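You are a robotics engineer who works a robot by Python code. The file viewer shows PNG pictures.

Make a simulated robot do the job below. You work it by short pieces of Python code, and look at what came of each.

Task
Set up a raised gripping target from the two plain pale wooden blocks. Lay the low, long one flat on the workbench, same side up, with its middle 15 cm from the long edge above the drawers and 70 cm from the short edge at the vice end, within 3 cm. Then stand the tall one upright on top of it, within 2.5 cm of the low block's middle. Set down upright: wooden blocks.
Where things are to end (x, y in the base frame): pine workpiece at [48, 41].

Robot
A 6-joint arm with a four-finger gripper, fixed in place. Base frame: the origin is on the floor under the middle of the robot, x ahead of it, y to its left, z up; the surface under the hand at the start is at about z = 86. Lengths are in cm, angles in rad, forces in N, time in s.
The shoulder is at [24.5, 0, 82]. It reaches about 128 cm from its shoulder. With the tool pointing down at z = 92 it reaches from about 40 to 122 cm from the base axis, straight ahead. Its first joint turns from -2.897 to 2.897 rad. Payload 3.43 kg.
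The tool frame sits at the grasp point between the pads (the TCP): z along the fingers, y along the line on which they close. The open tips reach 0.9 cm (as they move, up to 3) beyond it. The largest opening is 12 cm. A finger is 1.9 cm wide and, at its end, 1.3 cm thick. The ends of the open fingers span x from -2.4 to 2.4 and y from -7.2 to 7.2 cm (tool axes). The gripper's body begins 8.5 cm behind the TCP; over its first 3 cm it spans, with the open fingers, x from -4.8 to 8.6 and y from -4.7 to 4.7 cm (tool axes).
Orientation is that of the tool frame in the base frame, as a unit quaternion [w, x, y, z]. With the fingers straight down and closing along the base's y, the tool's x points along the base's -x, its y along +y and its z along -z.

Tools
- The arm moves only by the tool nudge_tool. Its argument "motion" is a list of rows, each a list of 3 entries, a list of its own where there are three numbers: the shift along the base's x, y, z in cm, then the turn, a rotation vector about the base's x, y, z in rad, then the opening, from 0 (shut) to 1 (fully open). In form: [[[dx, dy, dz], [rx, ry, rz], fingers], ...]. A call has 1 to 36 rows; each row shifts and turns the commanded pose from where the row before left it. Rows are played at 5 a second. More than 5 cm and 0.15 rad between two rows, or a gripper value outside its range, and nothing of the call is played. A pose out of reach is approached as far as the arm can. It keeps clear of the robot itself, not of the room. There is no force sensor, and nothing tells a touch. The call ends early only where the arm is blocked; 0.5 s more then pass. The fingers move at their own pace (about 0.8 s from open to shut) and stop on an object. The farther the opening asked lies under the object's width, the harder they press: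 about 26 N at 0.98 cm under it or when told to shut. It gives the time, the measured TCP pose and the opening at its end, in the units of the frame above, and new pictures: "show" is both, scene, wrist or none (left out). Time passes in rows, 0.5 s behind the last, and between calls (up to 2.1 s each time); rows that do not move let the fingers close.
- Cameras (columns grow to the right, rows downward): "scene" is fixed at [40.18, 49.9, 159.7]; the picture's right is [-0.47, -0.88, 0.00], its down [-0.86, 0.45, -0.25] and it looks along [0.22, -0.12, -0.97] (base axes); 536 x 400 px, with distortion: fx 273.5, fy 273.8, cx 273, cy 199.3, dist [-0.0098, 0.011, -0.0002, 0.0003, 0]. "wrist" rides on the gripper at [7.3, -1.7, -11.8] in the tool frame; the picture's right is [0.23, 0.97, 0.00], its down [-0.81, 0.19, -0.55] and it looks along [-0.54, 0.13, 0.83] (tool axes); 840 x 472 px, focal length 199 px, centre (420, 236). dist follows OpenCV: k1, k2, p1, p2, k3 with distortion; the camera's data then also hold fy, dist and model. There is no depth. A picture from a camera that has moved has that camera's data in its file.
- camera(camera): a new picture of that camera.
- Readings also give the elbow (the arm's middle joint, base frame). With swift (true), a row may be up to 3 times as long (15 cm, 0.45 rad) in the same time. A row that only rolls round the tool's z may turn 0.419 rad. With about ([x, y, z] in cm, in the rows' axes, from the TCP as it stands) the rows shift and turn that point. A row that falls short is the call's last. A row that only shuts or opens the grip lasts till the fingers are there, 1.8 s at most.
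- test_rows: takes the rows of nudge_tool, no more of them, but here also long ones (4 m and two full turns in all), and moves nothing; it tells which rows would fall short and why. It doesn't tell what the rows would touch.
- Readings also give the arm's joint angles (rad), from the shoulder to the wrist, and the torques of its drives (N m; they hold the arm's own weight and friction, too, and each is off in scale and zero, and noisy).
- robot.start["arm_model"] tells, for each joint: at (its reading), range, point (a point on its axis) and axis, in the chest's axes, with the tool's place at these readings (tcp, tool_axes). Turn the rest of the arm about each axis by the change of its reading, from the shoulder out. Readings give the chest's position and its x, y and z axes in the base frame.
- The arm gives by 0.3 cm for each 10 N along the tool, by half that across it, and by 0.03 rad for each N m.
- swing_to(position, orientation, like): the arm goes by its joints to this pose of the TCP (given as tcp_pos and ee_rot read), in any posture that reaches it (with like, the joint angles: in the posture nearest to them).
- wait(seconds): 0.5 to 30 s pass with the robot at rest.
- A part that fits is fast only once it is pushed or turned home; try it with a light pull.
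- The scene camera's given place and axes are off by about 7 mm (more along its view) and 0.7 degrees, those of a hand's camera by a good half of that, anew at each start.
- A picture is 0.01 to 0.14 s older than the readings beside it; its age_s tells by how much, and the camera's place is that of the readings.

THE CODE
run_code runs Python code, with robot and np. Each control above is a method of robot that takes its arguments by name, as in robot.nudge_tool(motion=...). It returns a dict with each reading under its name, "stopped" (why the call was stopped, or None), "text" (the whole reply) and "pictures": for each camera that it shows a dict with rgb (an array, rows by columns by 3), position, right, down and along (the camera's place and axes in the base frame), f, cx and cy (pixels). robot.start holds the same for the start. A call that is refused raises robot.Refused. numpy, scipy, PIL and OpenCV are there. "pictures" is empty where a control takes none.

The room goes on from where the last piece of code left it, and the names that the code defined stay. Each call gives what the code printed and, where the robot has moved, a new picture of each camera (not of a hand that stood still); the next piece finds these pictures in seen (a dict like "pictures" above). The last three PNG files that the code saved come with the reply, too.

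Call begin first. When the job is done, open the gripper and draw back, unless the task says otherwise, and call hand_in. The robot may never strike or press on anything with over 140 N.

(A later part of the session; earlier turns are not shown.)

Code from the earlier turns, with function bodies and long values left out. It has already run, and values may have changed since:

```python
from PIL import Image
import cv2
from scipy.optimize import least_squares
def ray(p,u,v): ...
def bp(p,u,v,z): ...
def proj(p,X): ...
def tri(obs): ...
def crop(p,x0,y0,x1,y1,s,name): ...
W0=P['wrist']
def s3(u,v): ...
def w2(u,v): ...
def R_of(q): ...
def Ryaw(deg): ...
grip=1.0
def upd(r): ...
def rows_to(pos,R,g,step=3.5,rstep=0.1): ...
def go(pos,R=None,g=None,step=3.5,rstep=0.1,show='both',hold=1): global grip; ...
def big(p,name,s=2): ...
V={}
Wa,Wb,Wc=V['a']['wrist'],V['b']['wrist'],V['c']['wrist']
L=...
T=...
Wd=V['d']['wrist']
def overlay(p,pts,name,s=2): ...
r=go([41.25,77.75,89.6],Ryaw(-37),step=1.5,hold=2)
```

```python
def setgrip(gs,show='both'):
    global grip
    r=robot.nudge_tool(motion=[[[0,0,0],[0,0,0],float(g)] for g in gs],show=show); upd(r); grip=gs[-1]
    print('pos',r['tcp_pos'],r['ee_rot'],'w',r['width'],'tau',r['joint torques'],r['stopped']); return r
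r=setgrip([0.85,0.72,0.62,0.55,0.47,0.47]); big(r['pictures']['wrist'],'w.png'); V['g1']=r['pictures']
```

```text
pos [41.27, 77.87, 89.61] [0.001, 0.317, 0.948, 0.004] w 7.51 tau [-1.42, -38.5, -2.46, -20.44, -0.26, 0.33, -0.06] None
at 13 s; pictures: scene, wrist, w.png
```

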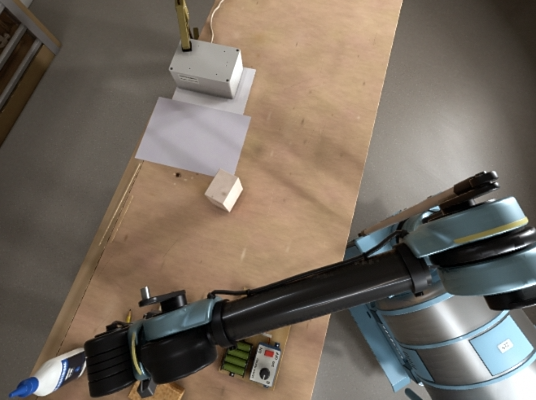

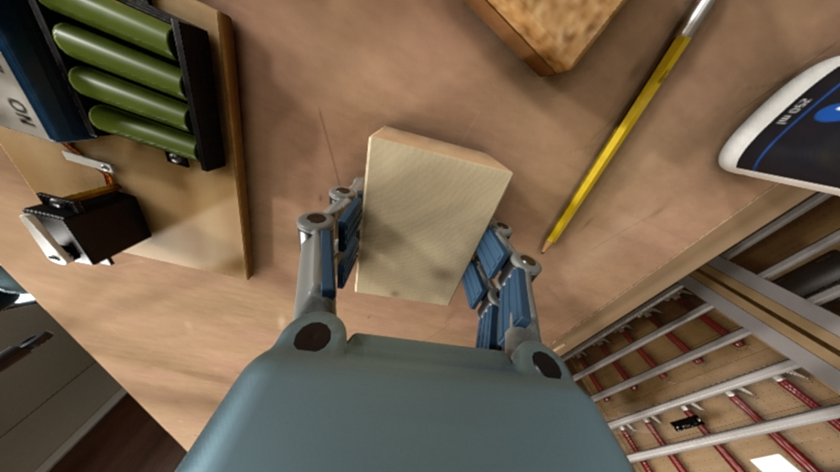

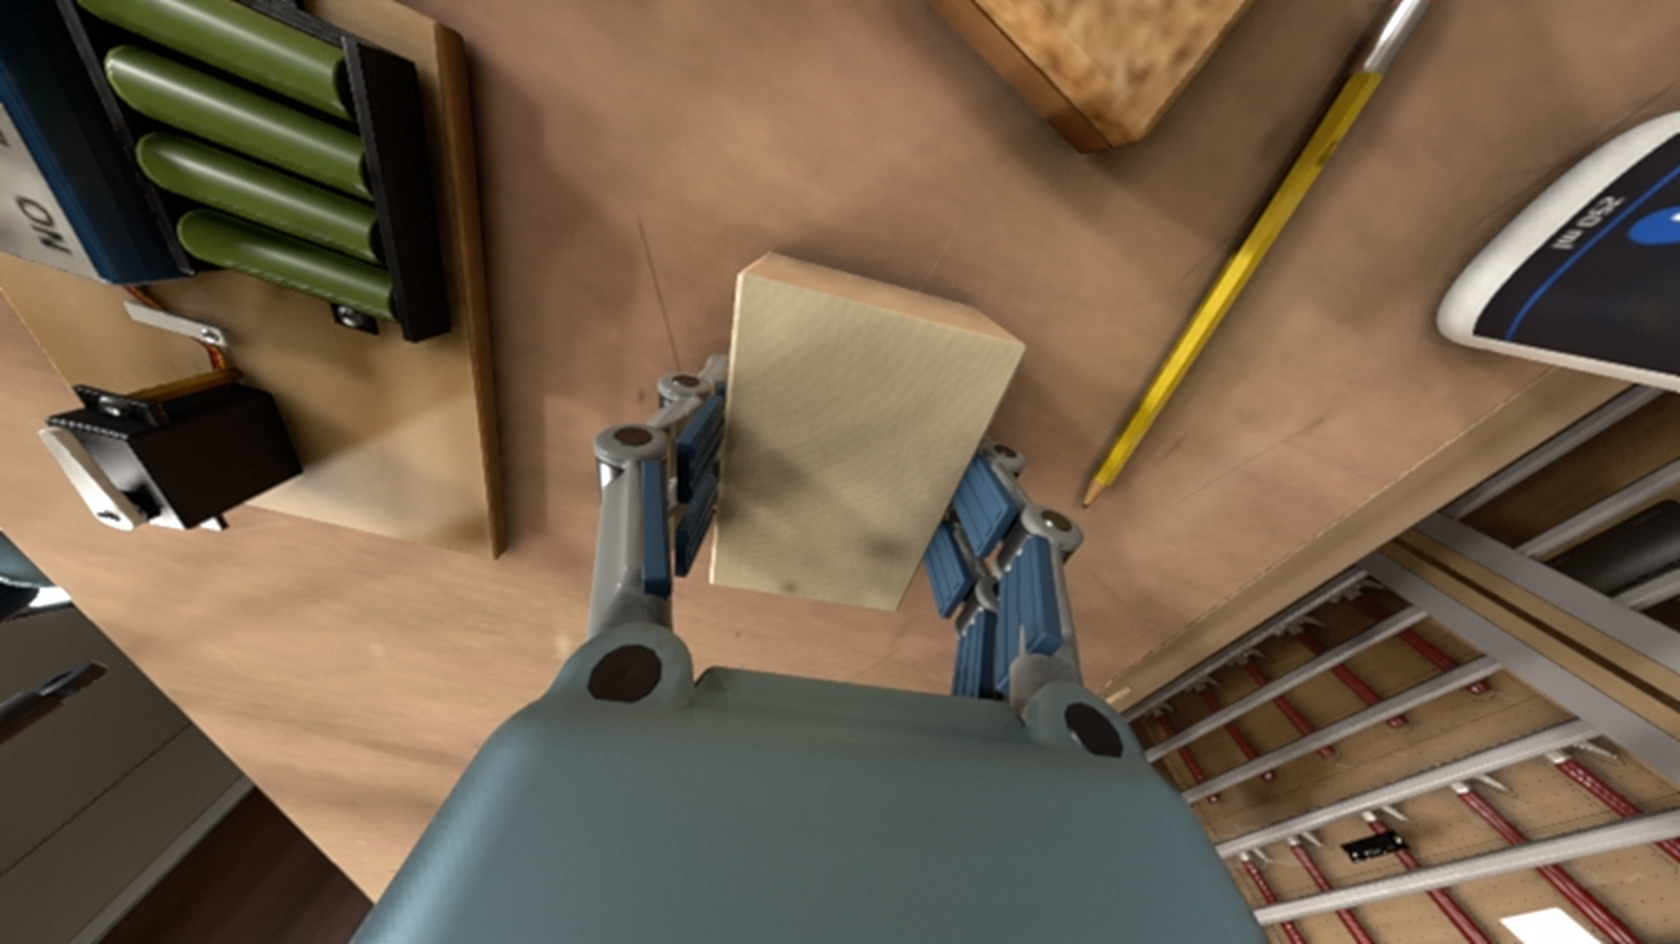

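```python
r=go([41.27,77.85,101],Ryaw(-37),step=1.5,hold=1); big(r['pictures']['wrist'],'w.png'); V['l1']=r['pictures']
```

```text
pos [41.16, 77.99, 100.98] eul [ -0.11  -0.04 -37.09] w 7.51 q [-1.381, 0.531, 0.0, 1.55, -0.014, 1.573, 2.026] tau [-0.6, -38.5, -2.44, -22.11, -0.22, 0.0, -0.05]
at 15 s; pictures: scene, wrist, w.png
```

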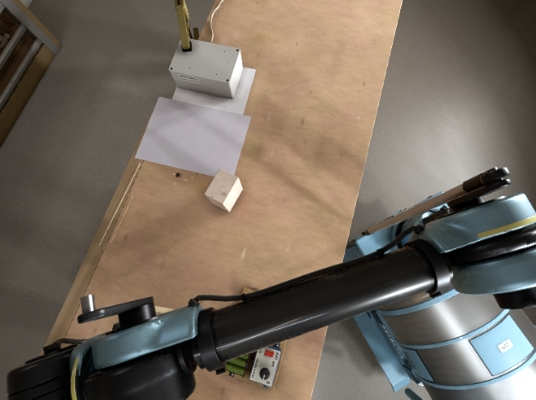

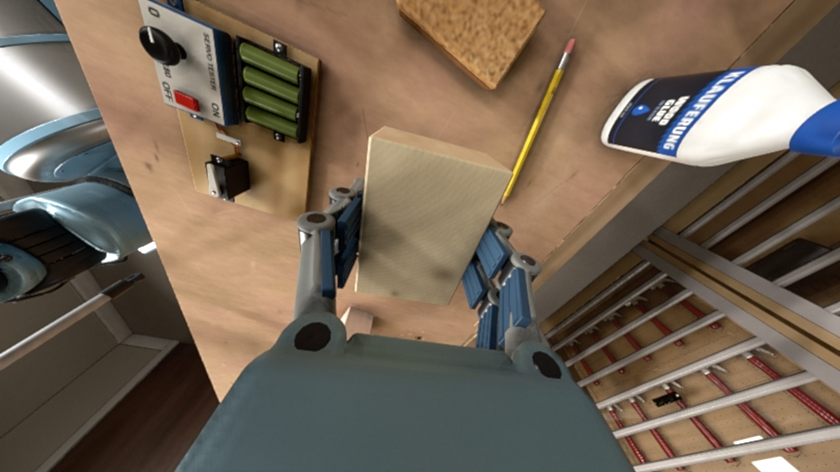

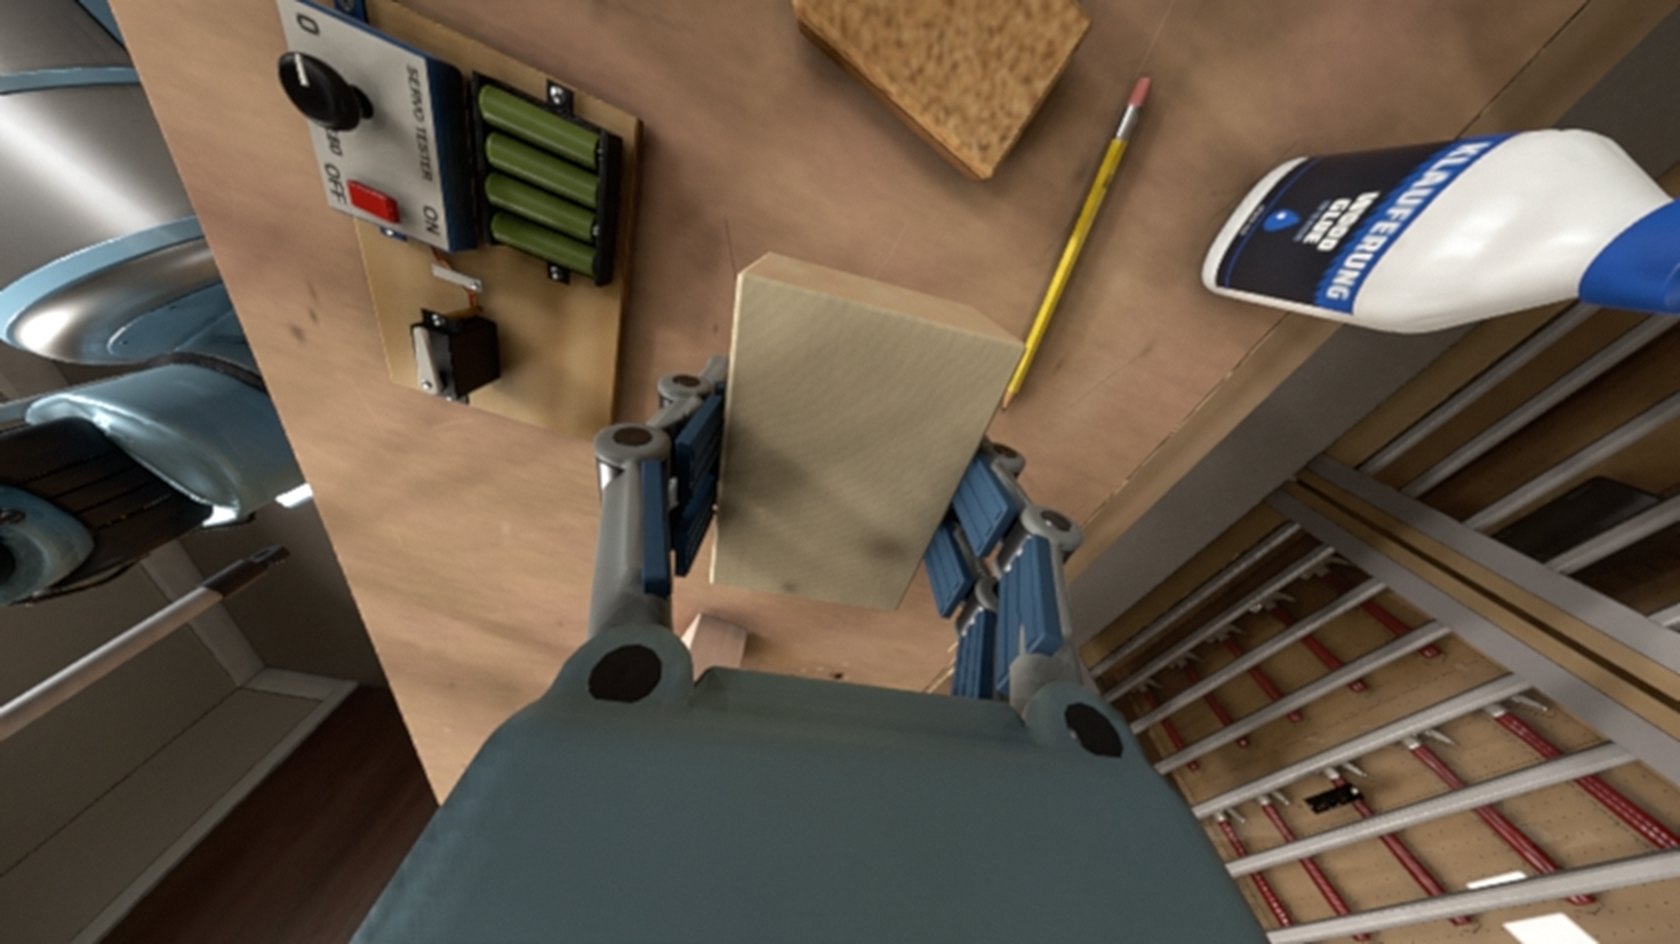

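```python
r=go([48,41,101],Ryaw(-45),step=2.5,show='none')
r=go([48,41,92],Ryaw(-45),step=1.5,hold=2); big(r['pictures']['wrist'],'w.png'); V['p1']=r['pictures']
```

```text
pos [48.23, 40.9, 100.92] eul [ -0.04   0.11 -44.77] w 7.51 q [-1.077, -0.147, 0.0, 1.693, -0.009, 1.566, 1.859] tau [-0.98, -12.8, -1.85, -21.71, -0.17, -0.01, -0.07]
pos [47.96, 41.03, 92.07] eul [ -0.11  -0.04 -45.03] w 7.51 q [-1.08, -0.105, 0.0, 1.906, -0.012, 1.566, 1.868] tau [0.08, -13.41, -2.17, -20.96, -0.02, -0.01, -0.07]
at 20 s; pictures: scene, wrist, w.png
```

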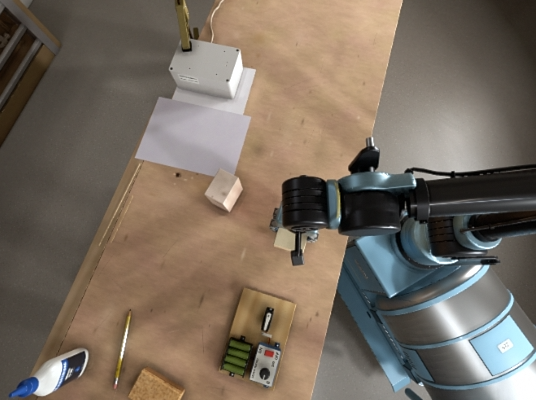

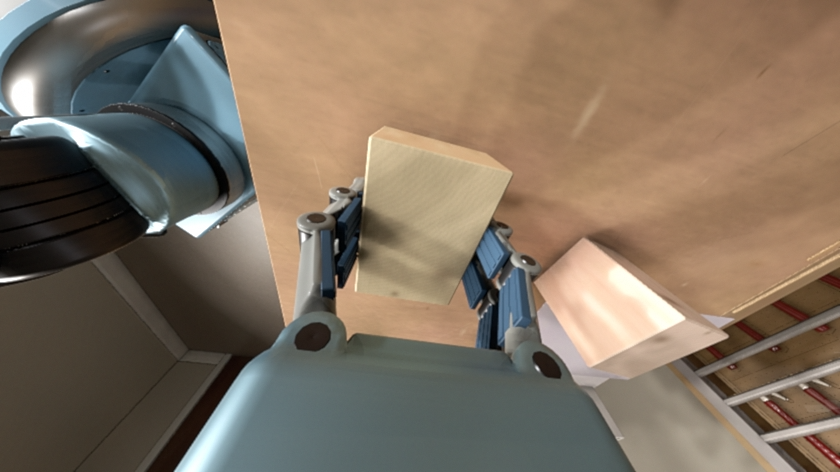

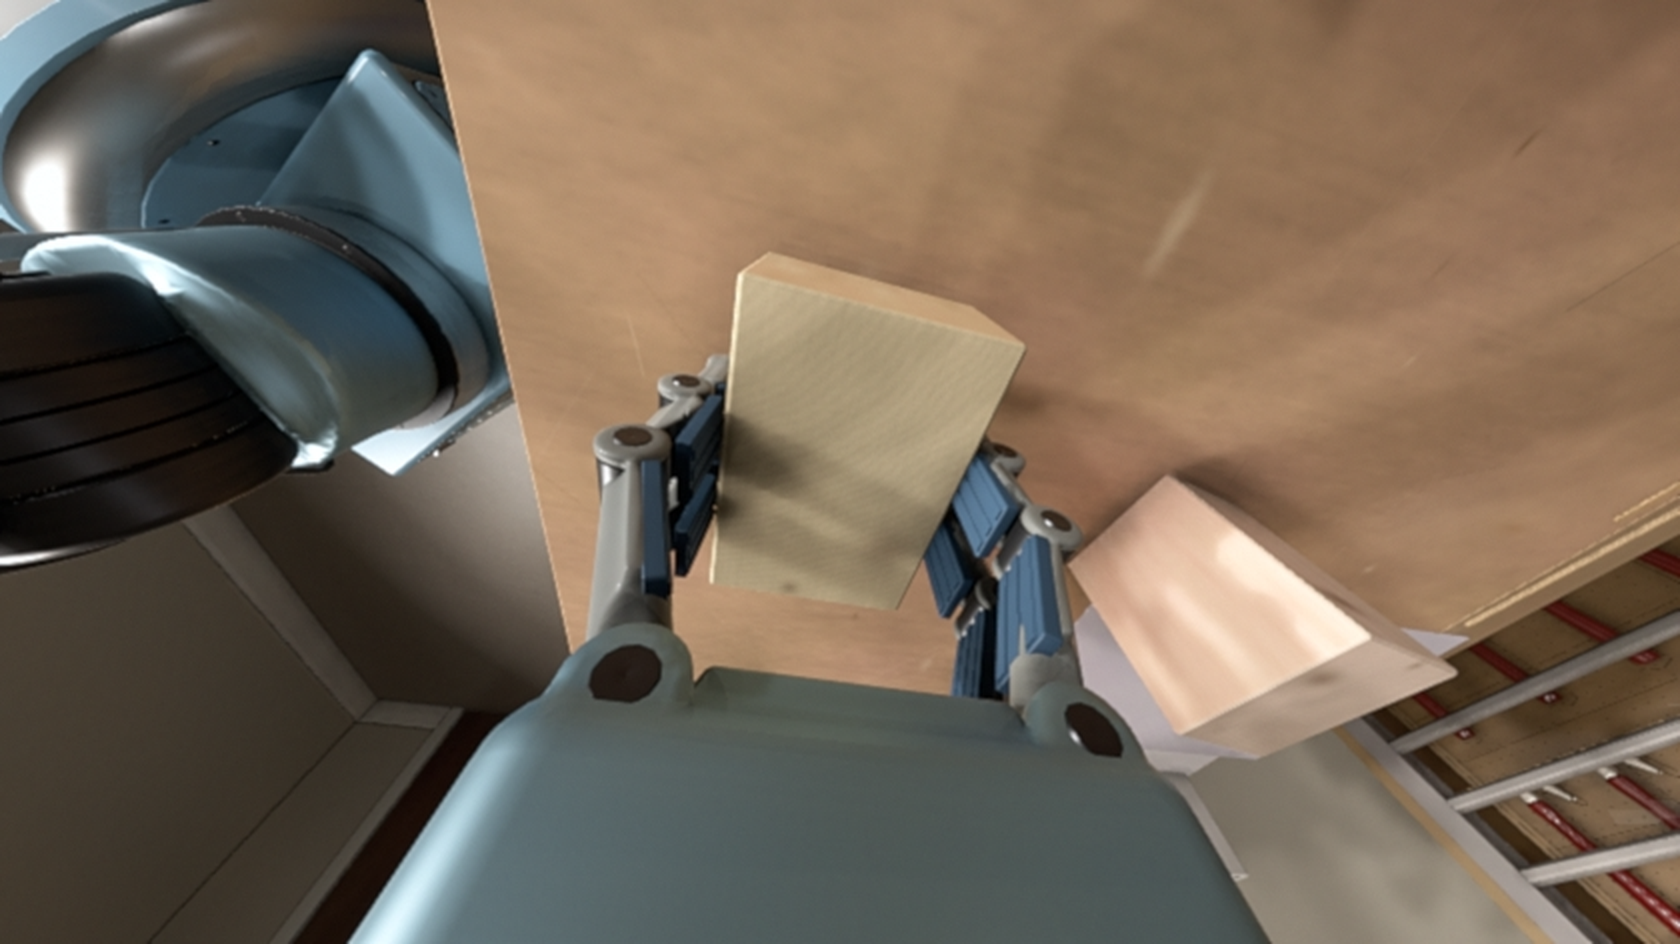

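```python
Wp=V['p1']['wrist']
e1,e2=bp(Wp,*w2(427,0),86.1),bp(Wp,*w2(572,650),86.1)
dd=(e2-e1)[:2]; dd/=np.linalg.norm(dd); nn=np.array([-dd[1],dd[0]])
print(e1,e2,np.degrees(np.arctan2(dd[1],dd[0])),'dist',(np.array([48,41])-e1[:2])@nn)
for z in (90.4,89.9,89.6):
    r=go([48,41,z],Ryaw(-45),step=0.6,hold=1,show='wrist')
big(r['pictures']['wrist'],'w.png'); V['p2']=r['pictures']
```

```text
[30.61 37.23 86.1 ] [54.54 13.02 86.1 ] -45.3289473820937 dist 15.019239282751558
pos [47.95, 41.0, 90.36] eul [ -0.11  -0.04 -45.03] w 7.51 q [-1.08, -0.093, 0.0, 1.948, -0.012, 1.566, 1.866] tau [-1.02, -13.43, -2.35, -20.39, -0.22, 0.06, -0.09]
pos [48.01, 41.05, 89.97] eul [ -0.11  -0.04 -45.03] w 7.51 q [-1.08, -0.087, 0.0, 1.96, -0.012, 1.566, 1.866] tau [-0.58, -14.3, -2.28, -20.94, -0.12, -0.03, -0.11]
pos [47.99, 41.02, 89.6] eul [  0.36   0.03 -45.03] w 7.51 q [-1.079, -0.089, 0.0, 1.967, -0.014, 1.557, 1.866] tau [-0.18, -13.77, -2.51, -19.82, -0.21, -0.23, -0.07]
at 22 s; pictures: scene, wrist, w.png
```

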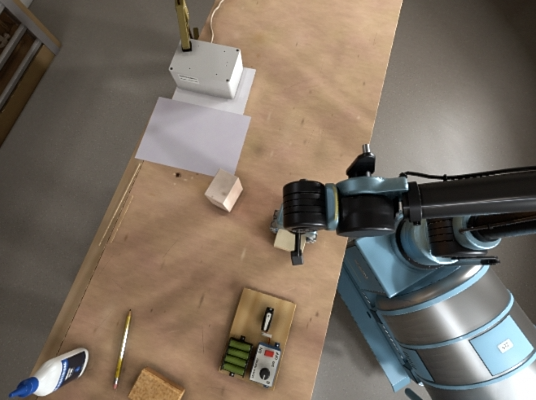

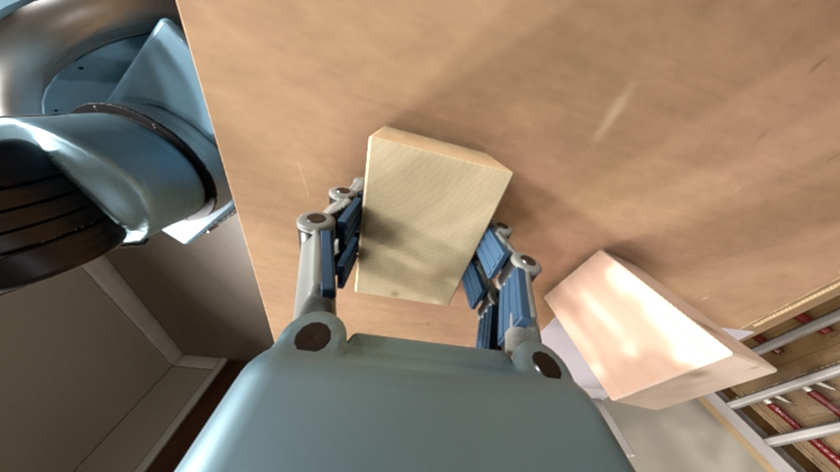

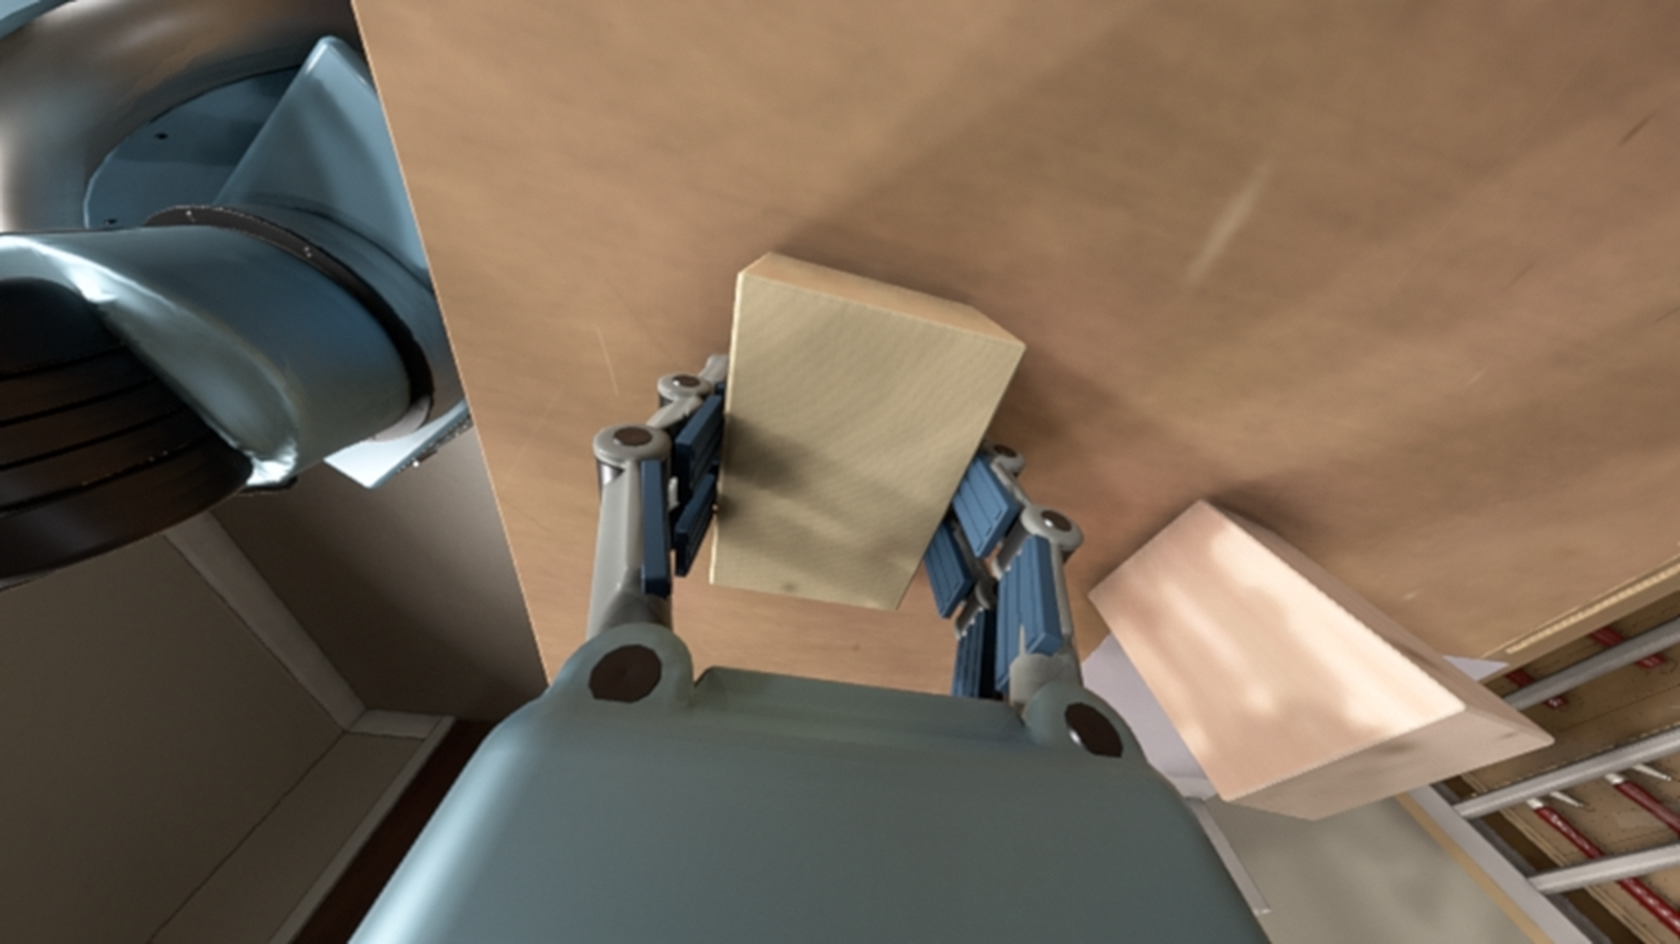

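```python
r=robot.nudge_tool(motion=[[[0,0,-0.1],[0,0,0],grip],[[0,0,0],[0,0,0],grip]]); upd(r); print(r['tcp_pos'],r['joint torques'])
r=setgrip([0.6,0.66,0.74,0.85,0.95],show='wrist'); big(r['pictures']['wrist'],'w1.png')
r=go([48,41,104],Ryaw(-45),step=2,hold=2); V['e']=r['pictures']; big(r['pictures']['wrist'],'w.png')
```

```text
[48.02, 41.04, 89.59] [-0.71, -14.1, -2.35, -19.04, -0.31, -0.2, 0.01]
pos [48.02, 40.97, 89.5] [-0.001, 0.383, 0.924, 0.003] w 11.41 tau [-0.36, -14.13, -2.18, -19.92, -0.15, -0.04, -0.09] None
pos [47.87, 40.99, 103.9] eul [ -0.19  -0.45 -45.03] w 11.41 q [-1.087, -0.154, 0.0, 1.623, -0.017, 1.567, 1.874] tau [-0.32, -13.42, -1.96, -20.78, -0.16, -0.04, -0.08]
at 27 s; pictures: scene, wrist, w1.png, w.png
```

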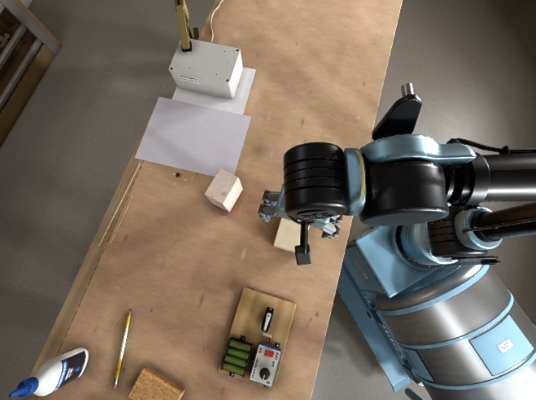

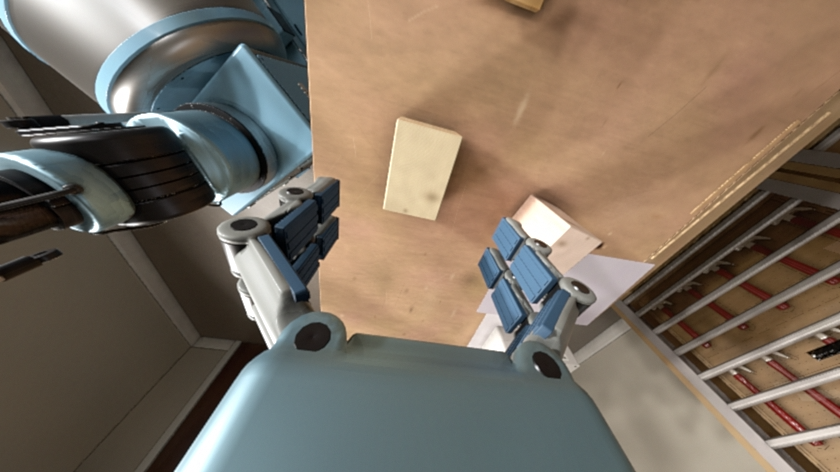

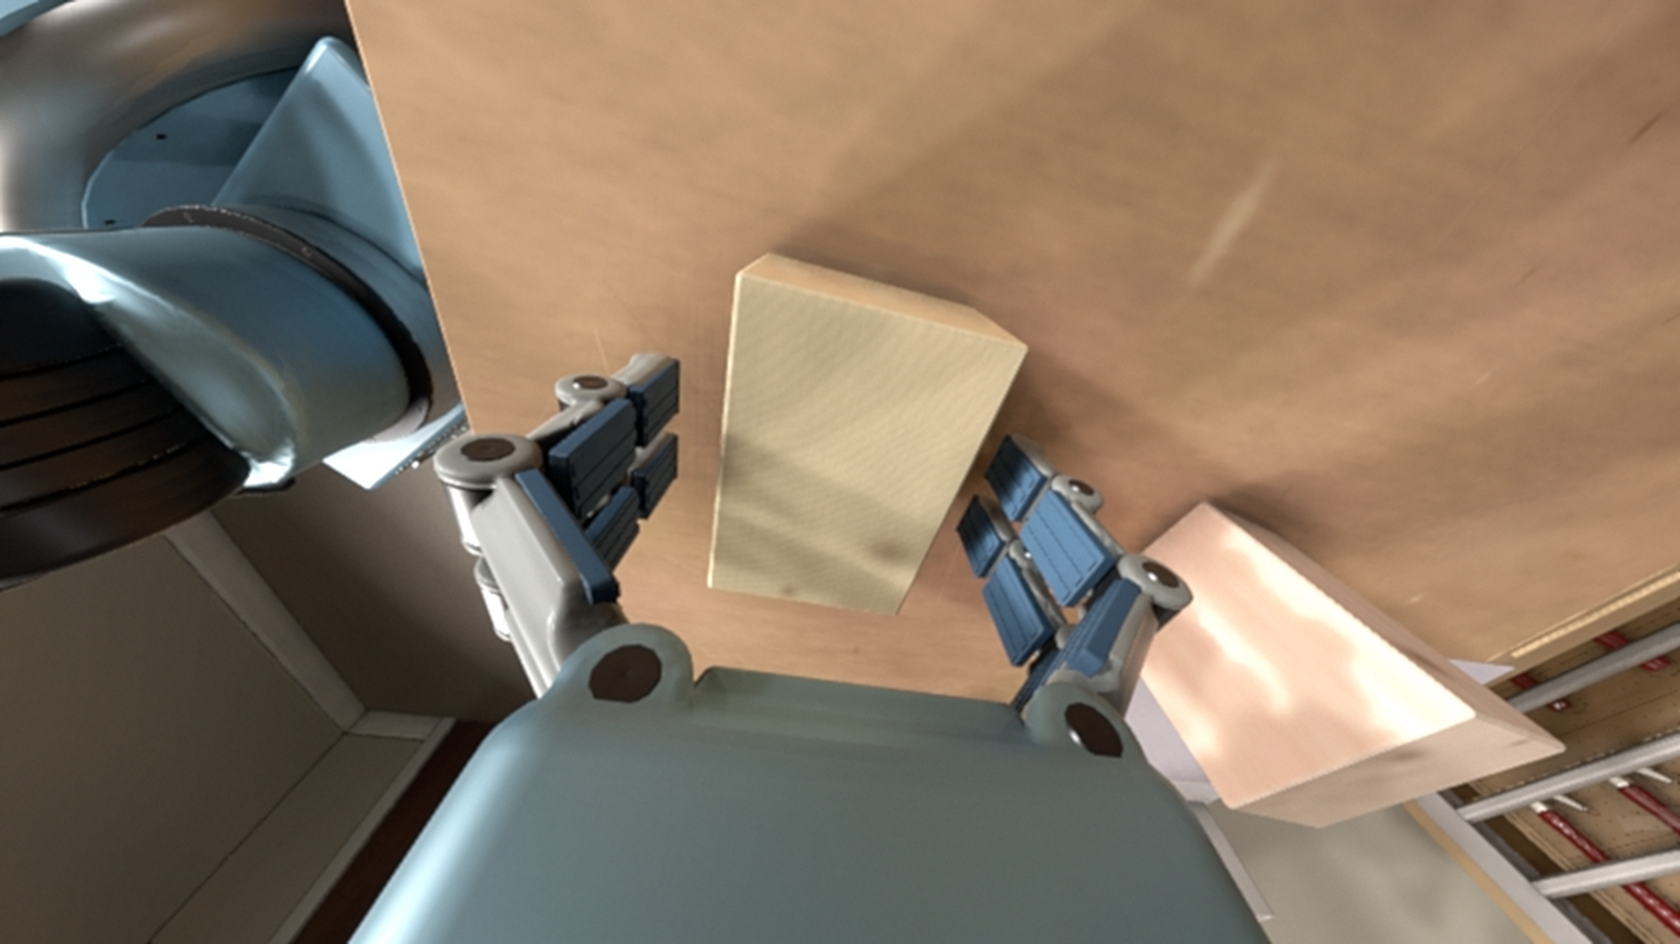

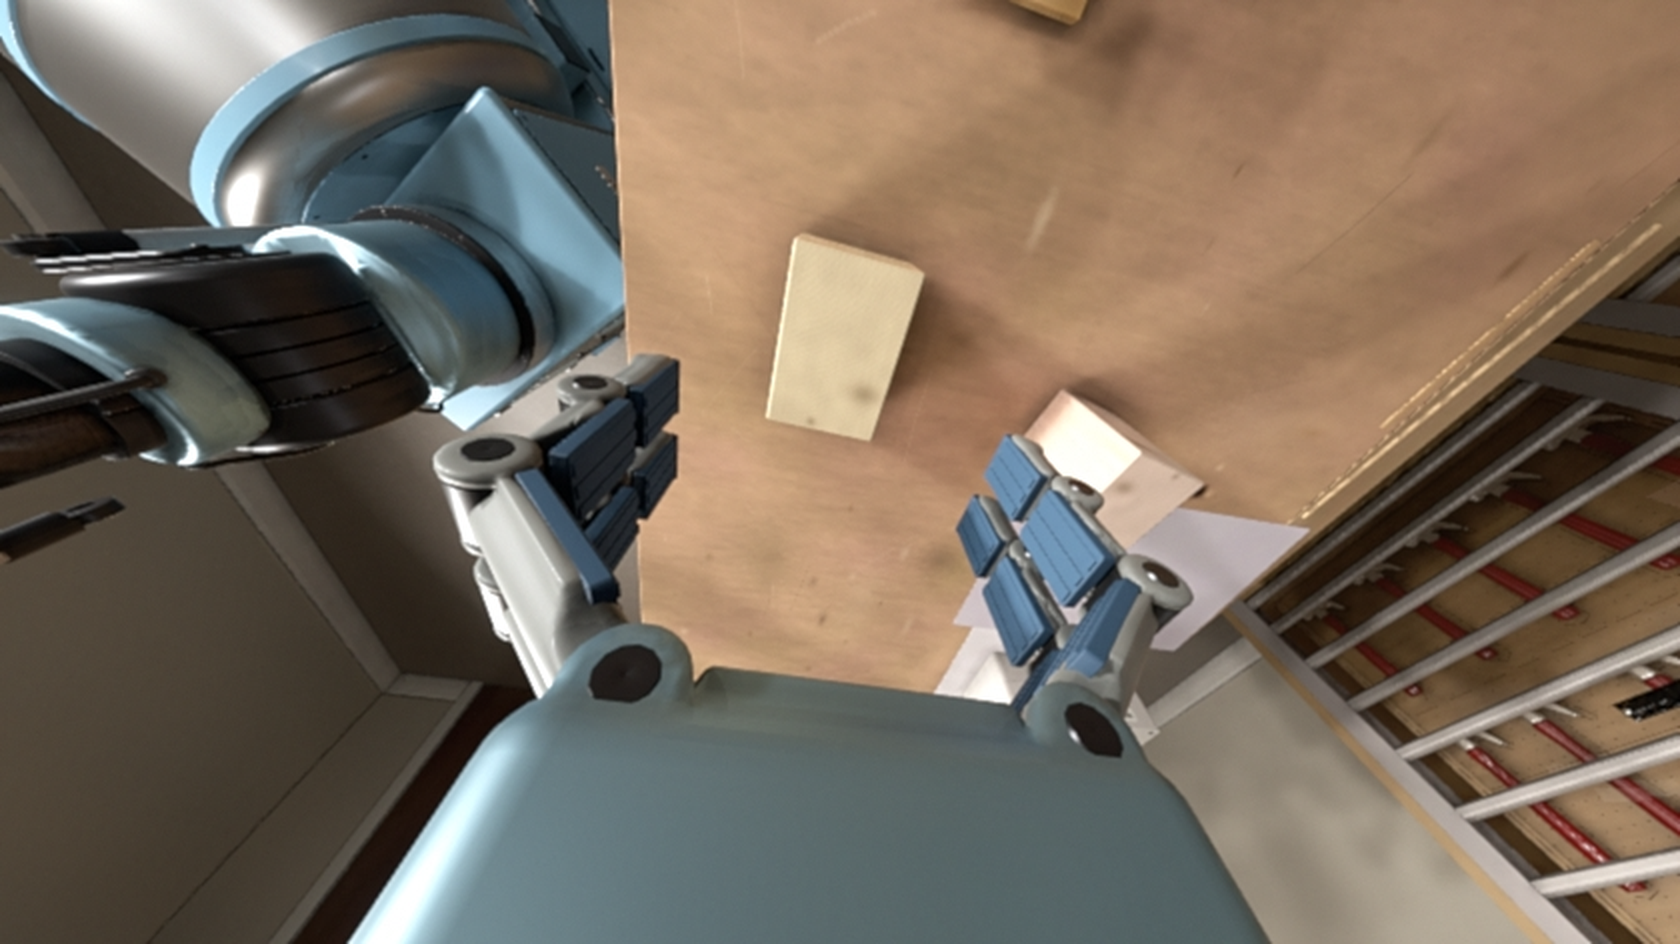

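```python
We=V['e']['wrist']; Wp2=V['p2']['wrist']
r=go([65.3,52,102],Ryaw(-57.5),g=0.9,step=2.5,hold=2); V['f']=r['pictures']; Wf=V['f']['wrist']
T=[tri([(Wa,*w2(936,514)),(Wb,*w2(902,338)),(Wp,*w2(1368,637)),(Wp2,*w2(1464,707)),(We,*w2(1141,451))]),
tri([(Wa,*w2(886,563)),(Wb,*w2(852,448)),(Wp,*w2(1178,735)),(Wp2,*w2(1225,800))]),
tri([(Wa,*w2(927,581)),(Wb,*w2(926,470)),(Wp,*w2(1256,758)),(Wp2,*w2(1312,819))]),
tri([(Wb,*w2(981,369)),(Wp,*w2(1457,673)),(Wp2,*w2(1555,741)),(We,*w2(1205,484))]),
tri([(Wa,*w2(918,463)),(Wb,*w2(885,305)),(Wc,*w2(730,573)),(Wp,*w2(1169,475)),(Wp2,*w2(1201,500))]),
tri([(Wa,*w2(878,507)),(Wb,*w2(847,397)),(W0,*w2(930,543)),(Wp,*w2(1068,566)),(Wp2,*w2(1089,595))])]
for t in T: print(t)
overlay(Wf,[t[0] for t in T],'w.png')
L2=[tri([(Wp2,*w2(738,273)),(We,*w2(793,240))]),tri([(Wp2,*w2(1025,346)),(We,*w2(924,273))]),tri([(Wp2,*w2(896,609)),(We,*w2(870,440))]),tri([(Wp2,*w2(711,581)),(We,*w2(767,418))])]
for t in L2: print(t)
```

```text
pos [65.45, 51.91, 101.84] eul [  0.15   0.21 -57.64] w 10.8 q [-0.923, 0.223, 0.0, 1.649, -0.01, 1.56, 1.929] tau [-0.48, -27.27, -2.43, -21.76, -0.2, -0.08, -0.03]
(array([60.66, 53.67, 95.72]), [array([-0. ,  1.6]), array([-0.6, -0.5]), array([-0.6, -1.2]), array([ 0.4, -2.6]), array([-0. , -0.3])])
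(array([64.68, 47.34, 95.87]), [array([0.3, 0.5]), array([-0.2, -0.8]), array([-1. , -0.1]), array([-0.2, -0.3])])
(array([69.2 , 50.29, 95.75]), [array([-0.3,  1.1]), array([-0.5, -0.3]), array([ 1. , -1.1]), array([-0.3, -1.4])])
(array([65.03, 56.5 , 95.82]), [array([ 0.4, -0. ]), array([-0.6,  1. ]), array([ 1., -0.]), array([-0.4, -0.6])])
(array([60.6 , 53.52, 86.32]), [array([0.3, 0.5]), array([-0.8, -0. ]), array([ 0.2, -0.3]), array([-0.7,  0.5]), array([ 1. , -0.7])])
(array([64.79, 47.16, 86.38]), [array([0.2, 0.3]), array([ 0.6, -1.5]), array([0., 0.]), array([-0.9,  1.2]), array([-1.1,  0.2])])
(array([41.45, 42.06, 90.75]), [array([-0.1, -0.2]), array([0.1, 0.1])])
(array([46.56, 47.32, 91.22]), [array([ 0.6, -0.7]), array([-0.2,  0.4])])
(array([54.23, 39.65, 91.1 ]), [array([-0.4,  0.1]), array([ 0.3, -0.1])])
(array([49.06, 34.5 , 91.09]), [array([-0.1, -0. ]), array([0.1, 0. ])])
at 30 s; pictures: scene, wrist, w.png
```

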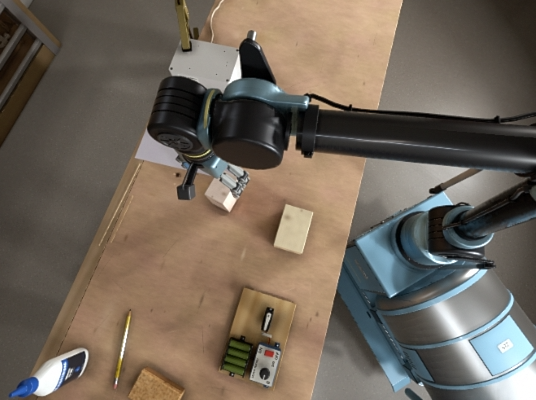

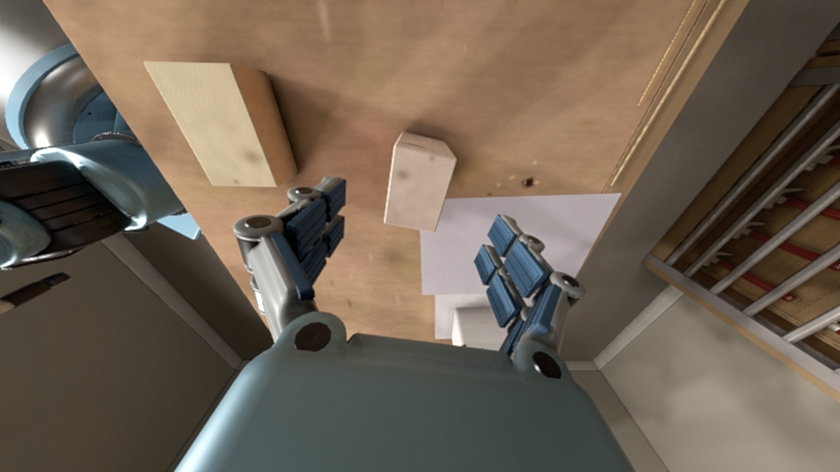

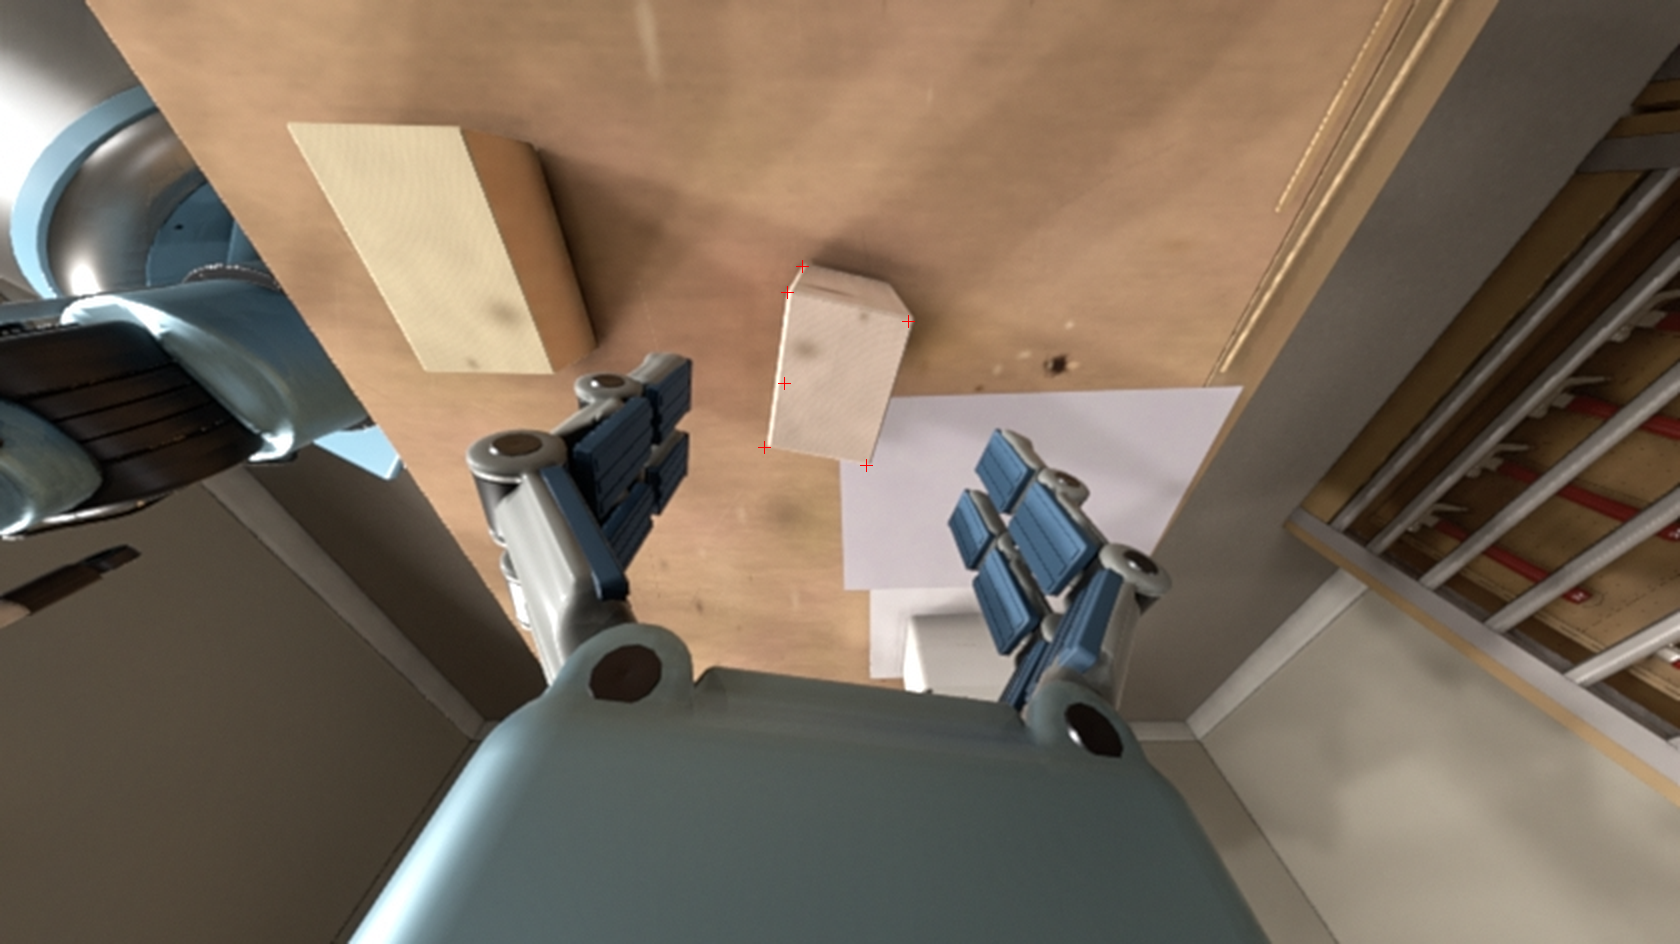

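```python
L2=[tri([(Wp2,*w2(738,273)),(We,*w2(793,240)),(Wf,*w2(288,123))]),tri([(Wp2,*w2(1025,346)),(We,*w2(924,273)),(Wf,*w2(461,127))]),tri([(Wp2,*w2(896,609)),(We,*w2(870,440)),(Wf,*w2(553,373))]),tri([(Wp2,*w2(711,581)),(We,*w2(767,418)),(Wf,*w2(425,371))]),
tri([(Wp2,*w2(968,305)),(Wf,*w2(533,146))])]
for t in L2: print(t)
print('centre',np.mean([t[0] for t in L2[:4]],0))
for top,(u,v) in [(L2[1][0],(533,146)),(L2[2][0],(595,346))]:
    s=least_squares(lambda h: proj(Wf,top-[0,0,h[0]])[0]-w2(u,v),[4.5]); print('h',s.x,s.fun)
r=go([64.95,52.05,97.5],Ryaw(-57.5),step=1.5,show='none')
r=go([64.95,52.05,93.5],Ryaw(-57.5),step=1.2,hold=2); big(r['pictures']['wrist'],'w.png')
```

```text
(array([41.4 , 42.19, 90.92]), [array([ 0.5, -2.3]), array([ 0.6, -1. ]), array([0.7, 3. ])])
(array([46.62, 47.43, 90.92]), [array([ 0.9, -2.5]), array([ 0.5, -0.1]), array([0.2, 2.1])])
(array([54.2 , 39.68, 91.11]), [array([-0.2, -0.2]), array([ 0.4, -0.3]), array([-0.2,  0.6])])
(array([49.  , 34.58, 91.17]), [array([-0.1, -0.1]), array([ 0.2, -0.4]), array([-0.1,  0.5])])
(array([46.59, 47.32, 85.91]), [array([ 0.5, -0.8]), array([0.1, 0.7])])
centre [47.81 40.97 91.03]
h [4.87] [ 0.02 -0.12]
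h [5.03] [0.77 1.33]
pos [64.9, 51.98, 97.75] eul [  0.3    0.17 -57.64] w 10.8 q [-0.929, 0.229, 0.0, 1.744, -0.01, 1.56, 1.934] tau [0.0, -27.24, -2.5, -21.23, 0.03, -0.08, -0.15]
pos [65.05, 52.25, 93.46] eul [ -0.36  -0.06 -57.13] w 10.8 q [-0.93, 0.257, 0.0, 1.838, -0.01, 1.569, 1.927] tau [-0.4, -27.6, -2.44, -20.55, -0.08, 0.07, -0.14]
at 32 s; pictures: scene, wrist, w.png
```

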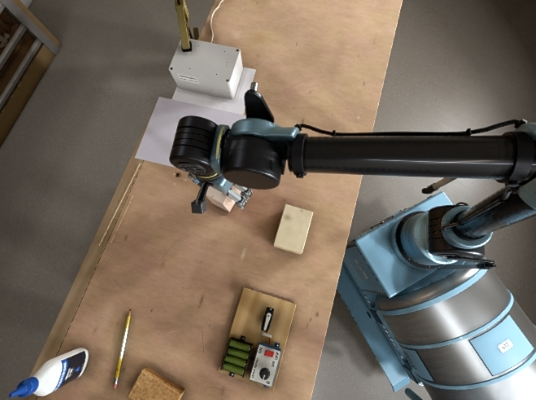

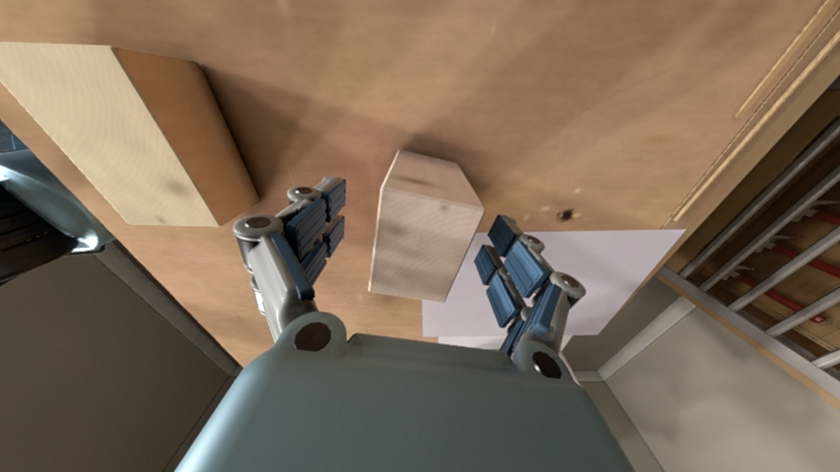

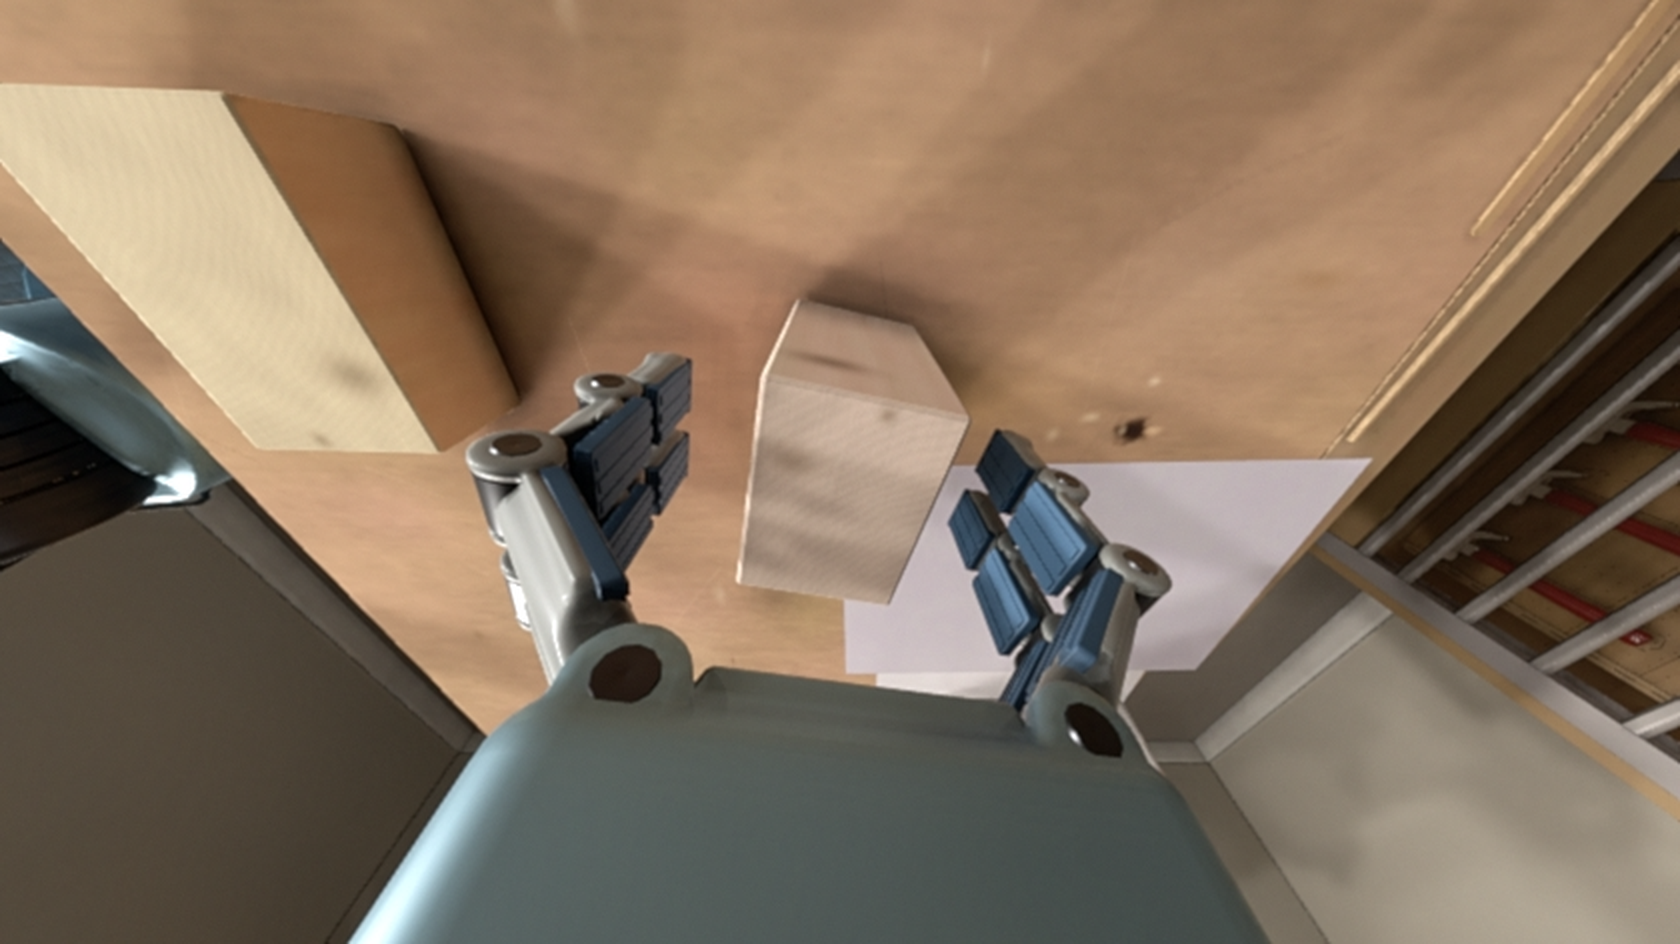

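```python
Wg=r['pictures']['wrist']
for top,(u,v) in [((222,92),(398,125)),((441,453),(519,402))]:
    X=bp(Wg,*w2(*top),91.03)
    s=least_squares(lambda h: proj(Wg,X-[0,0,h[0]])[0]-w2(u,v),[4.5]); print(X,'h',s.x,s.fun)
print(np.mean([bp(Wg,*w2(*t),95.8) for t in [(763,375),(969,418),(889,604),(738,581)]],0))
r=setgrip([0.75,0.62,0.52,0.45,0.38,0.32,0.32]); big(r['pictures']['wrist'],'w.png'); V['g2']=r['pictures']; zpick=r['tcp_pos'][2]
```

```text
[46.41 47.49 91.03] h [4.91] [ 0.02 -0.12]
[54.03 39.65 91.03] h [4.85] [0.78 1.28]
[64.75 52.12 95.8 ]
pos [65.08, 52.23, 93.46] [0.0, 0.478, 0.878, -0.004] w 5.5 tau [-0.5, -27.92, -2.02, -20.63, -0.05, -0.18, -0.09] None
at 35 s; pictures: scene, wrist, w.png
```

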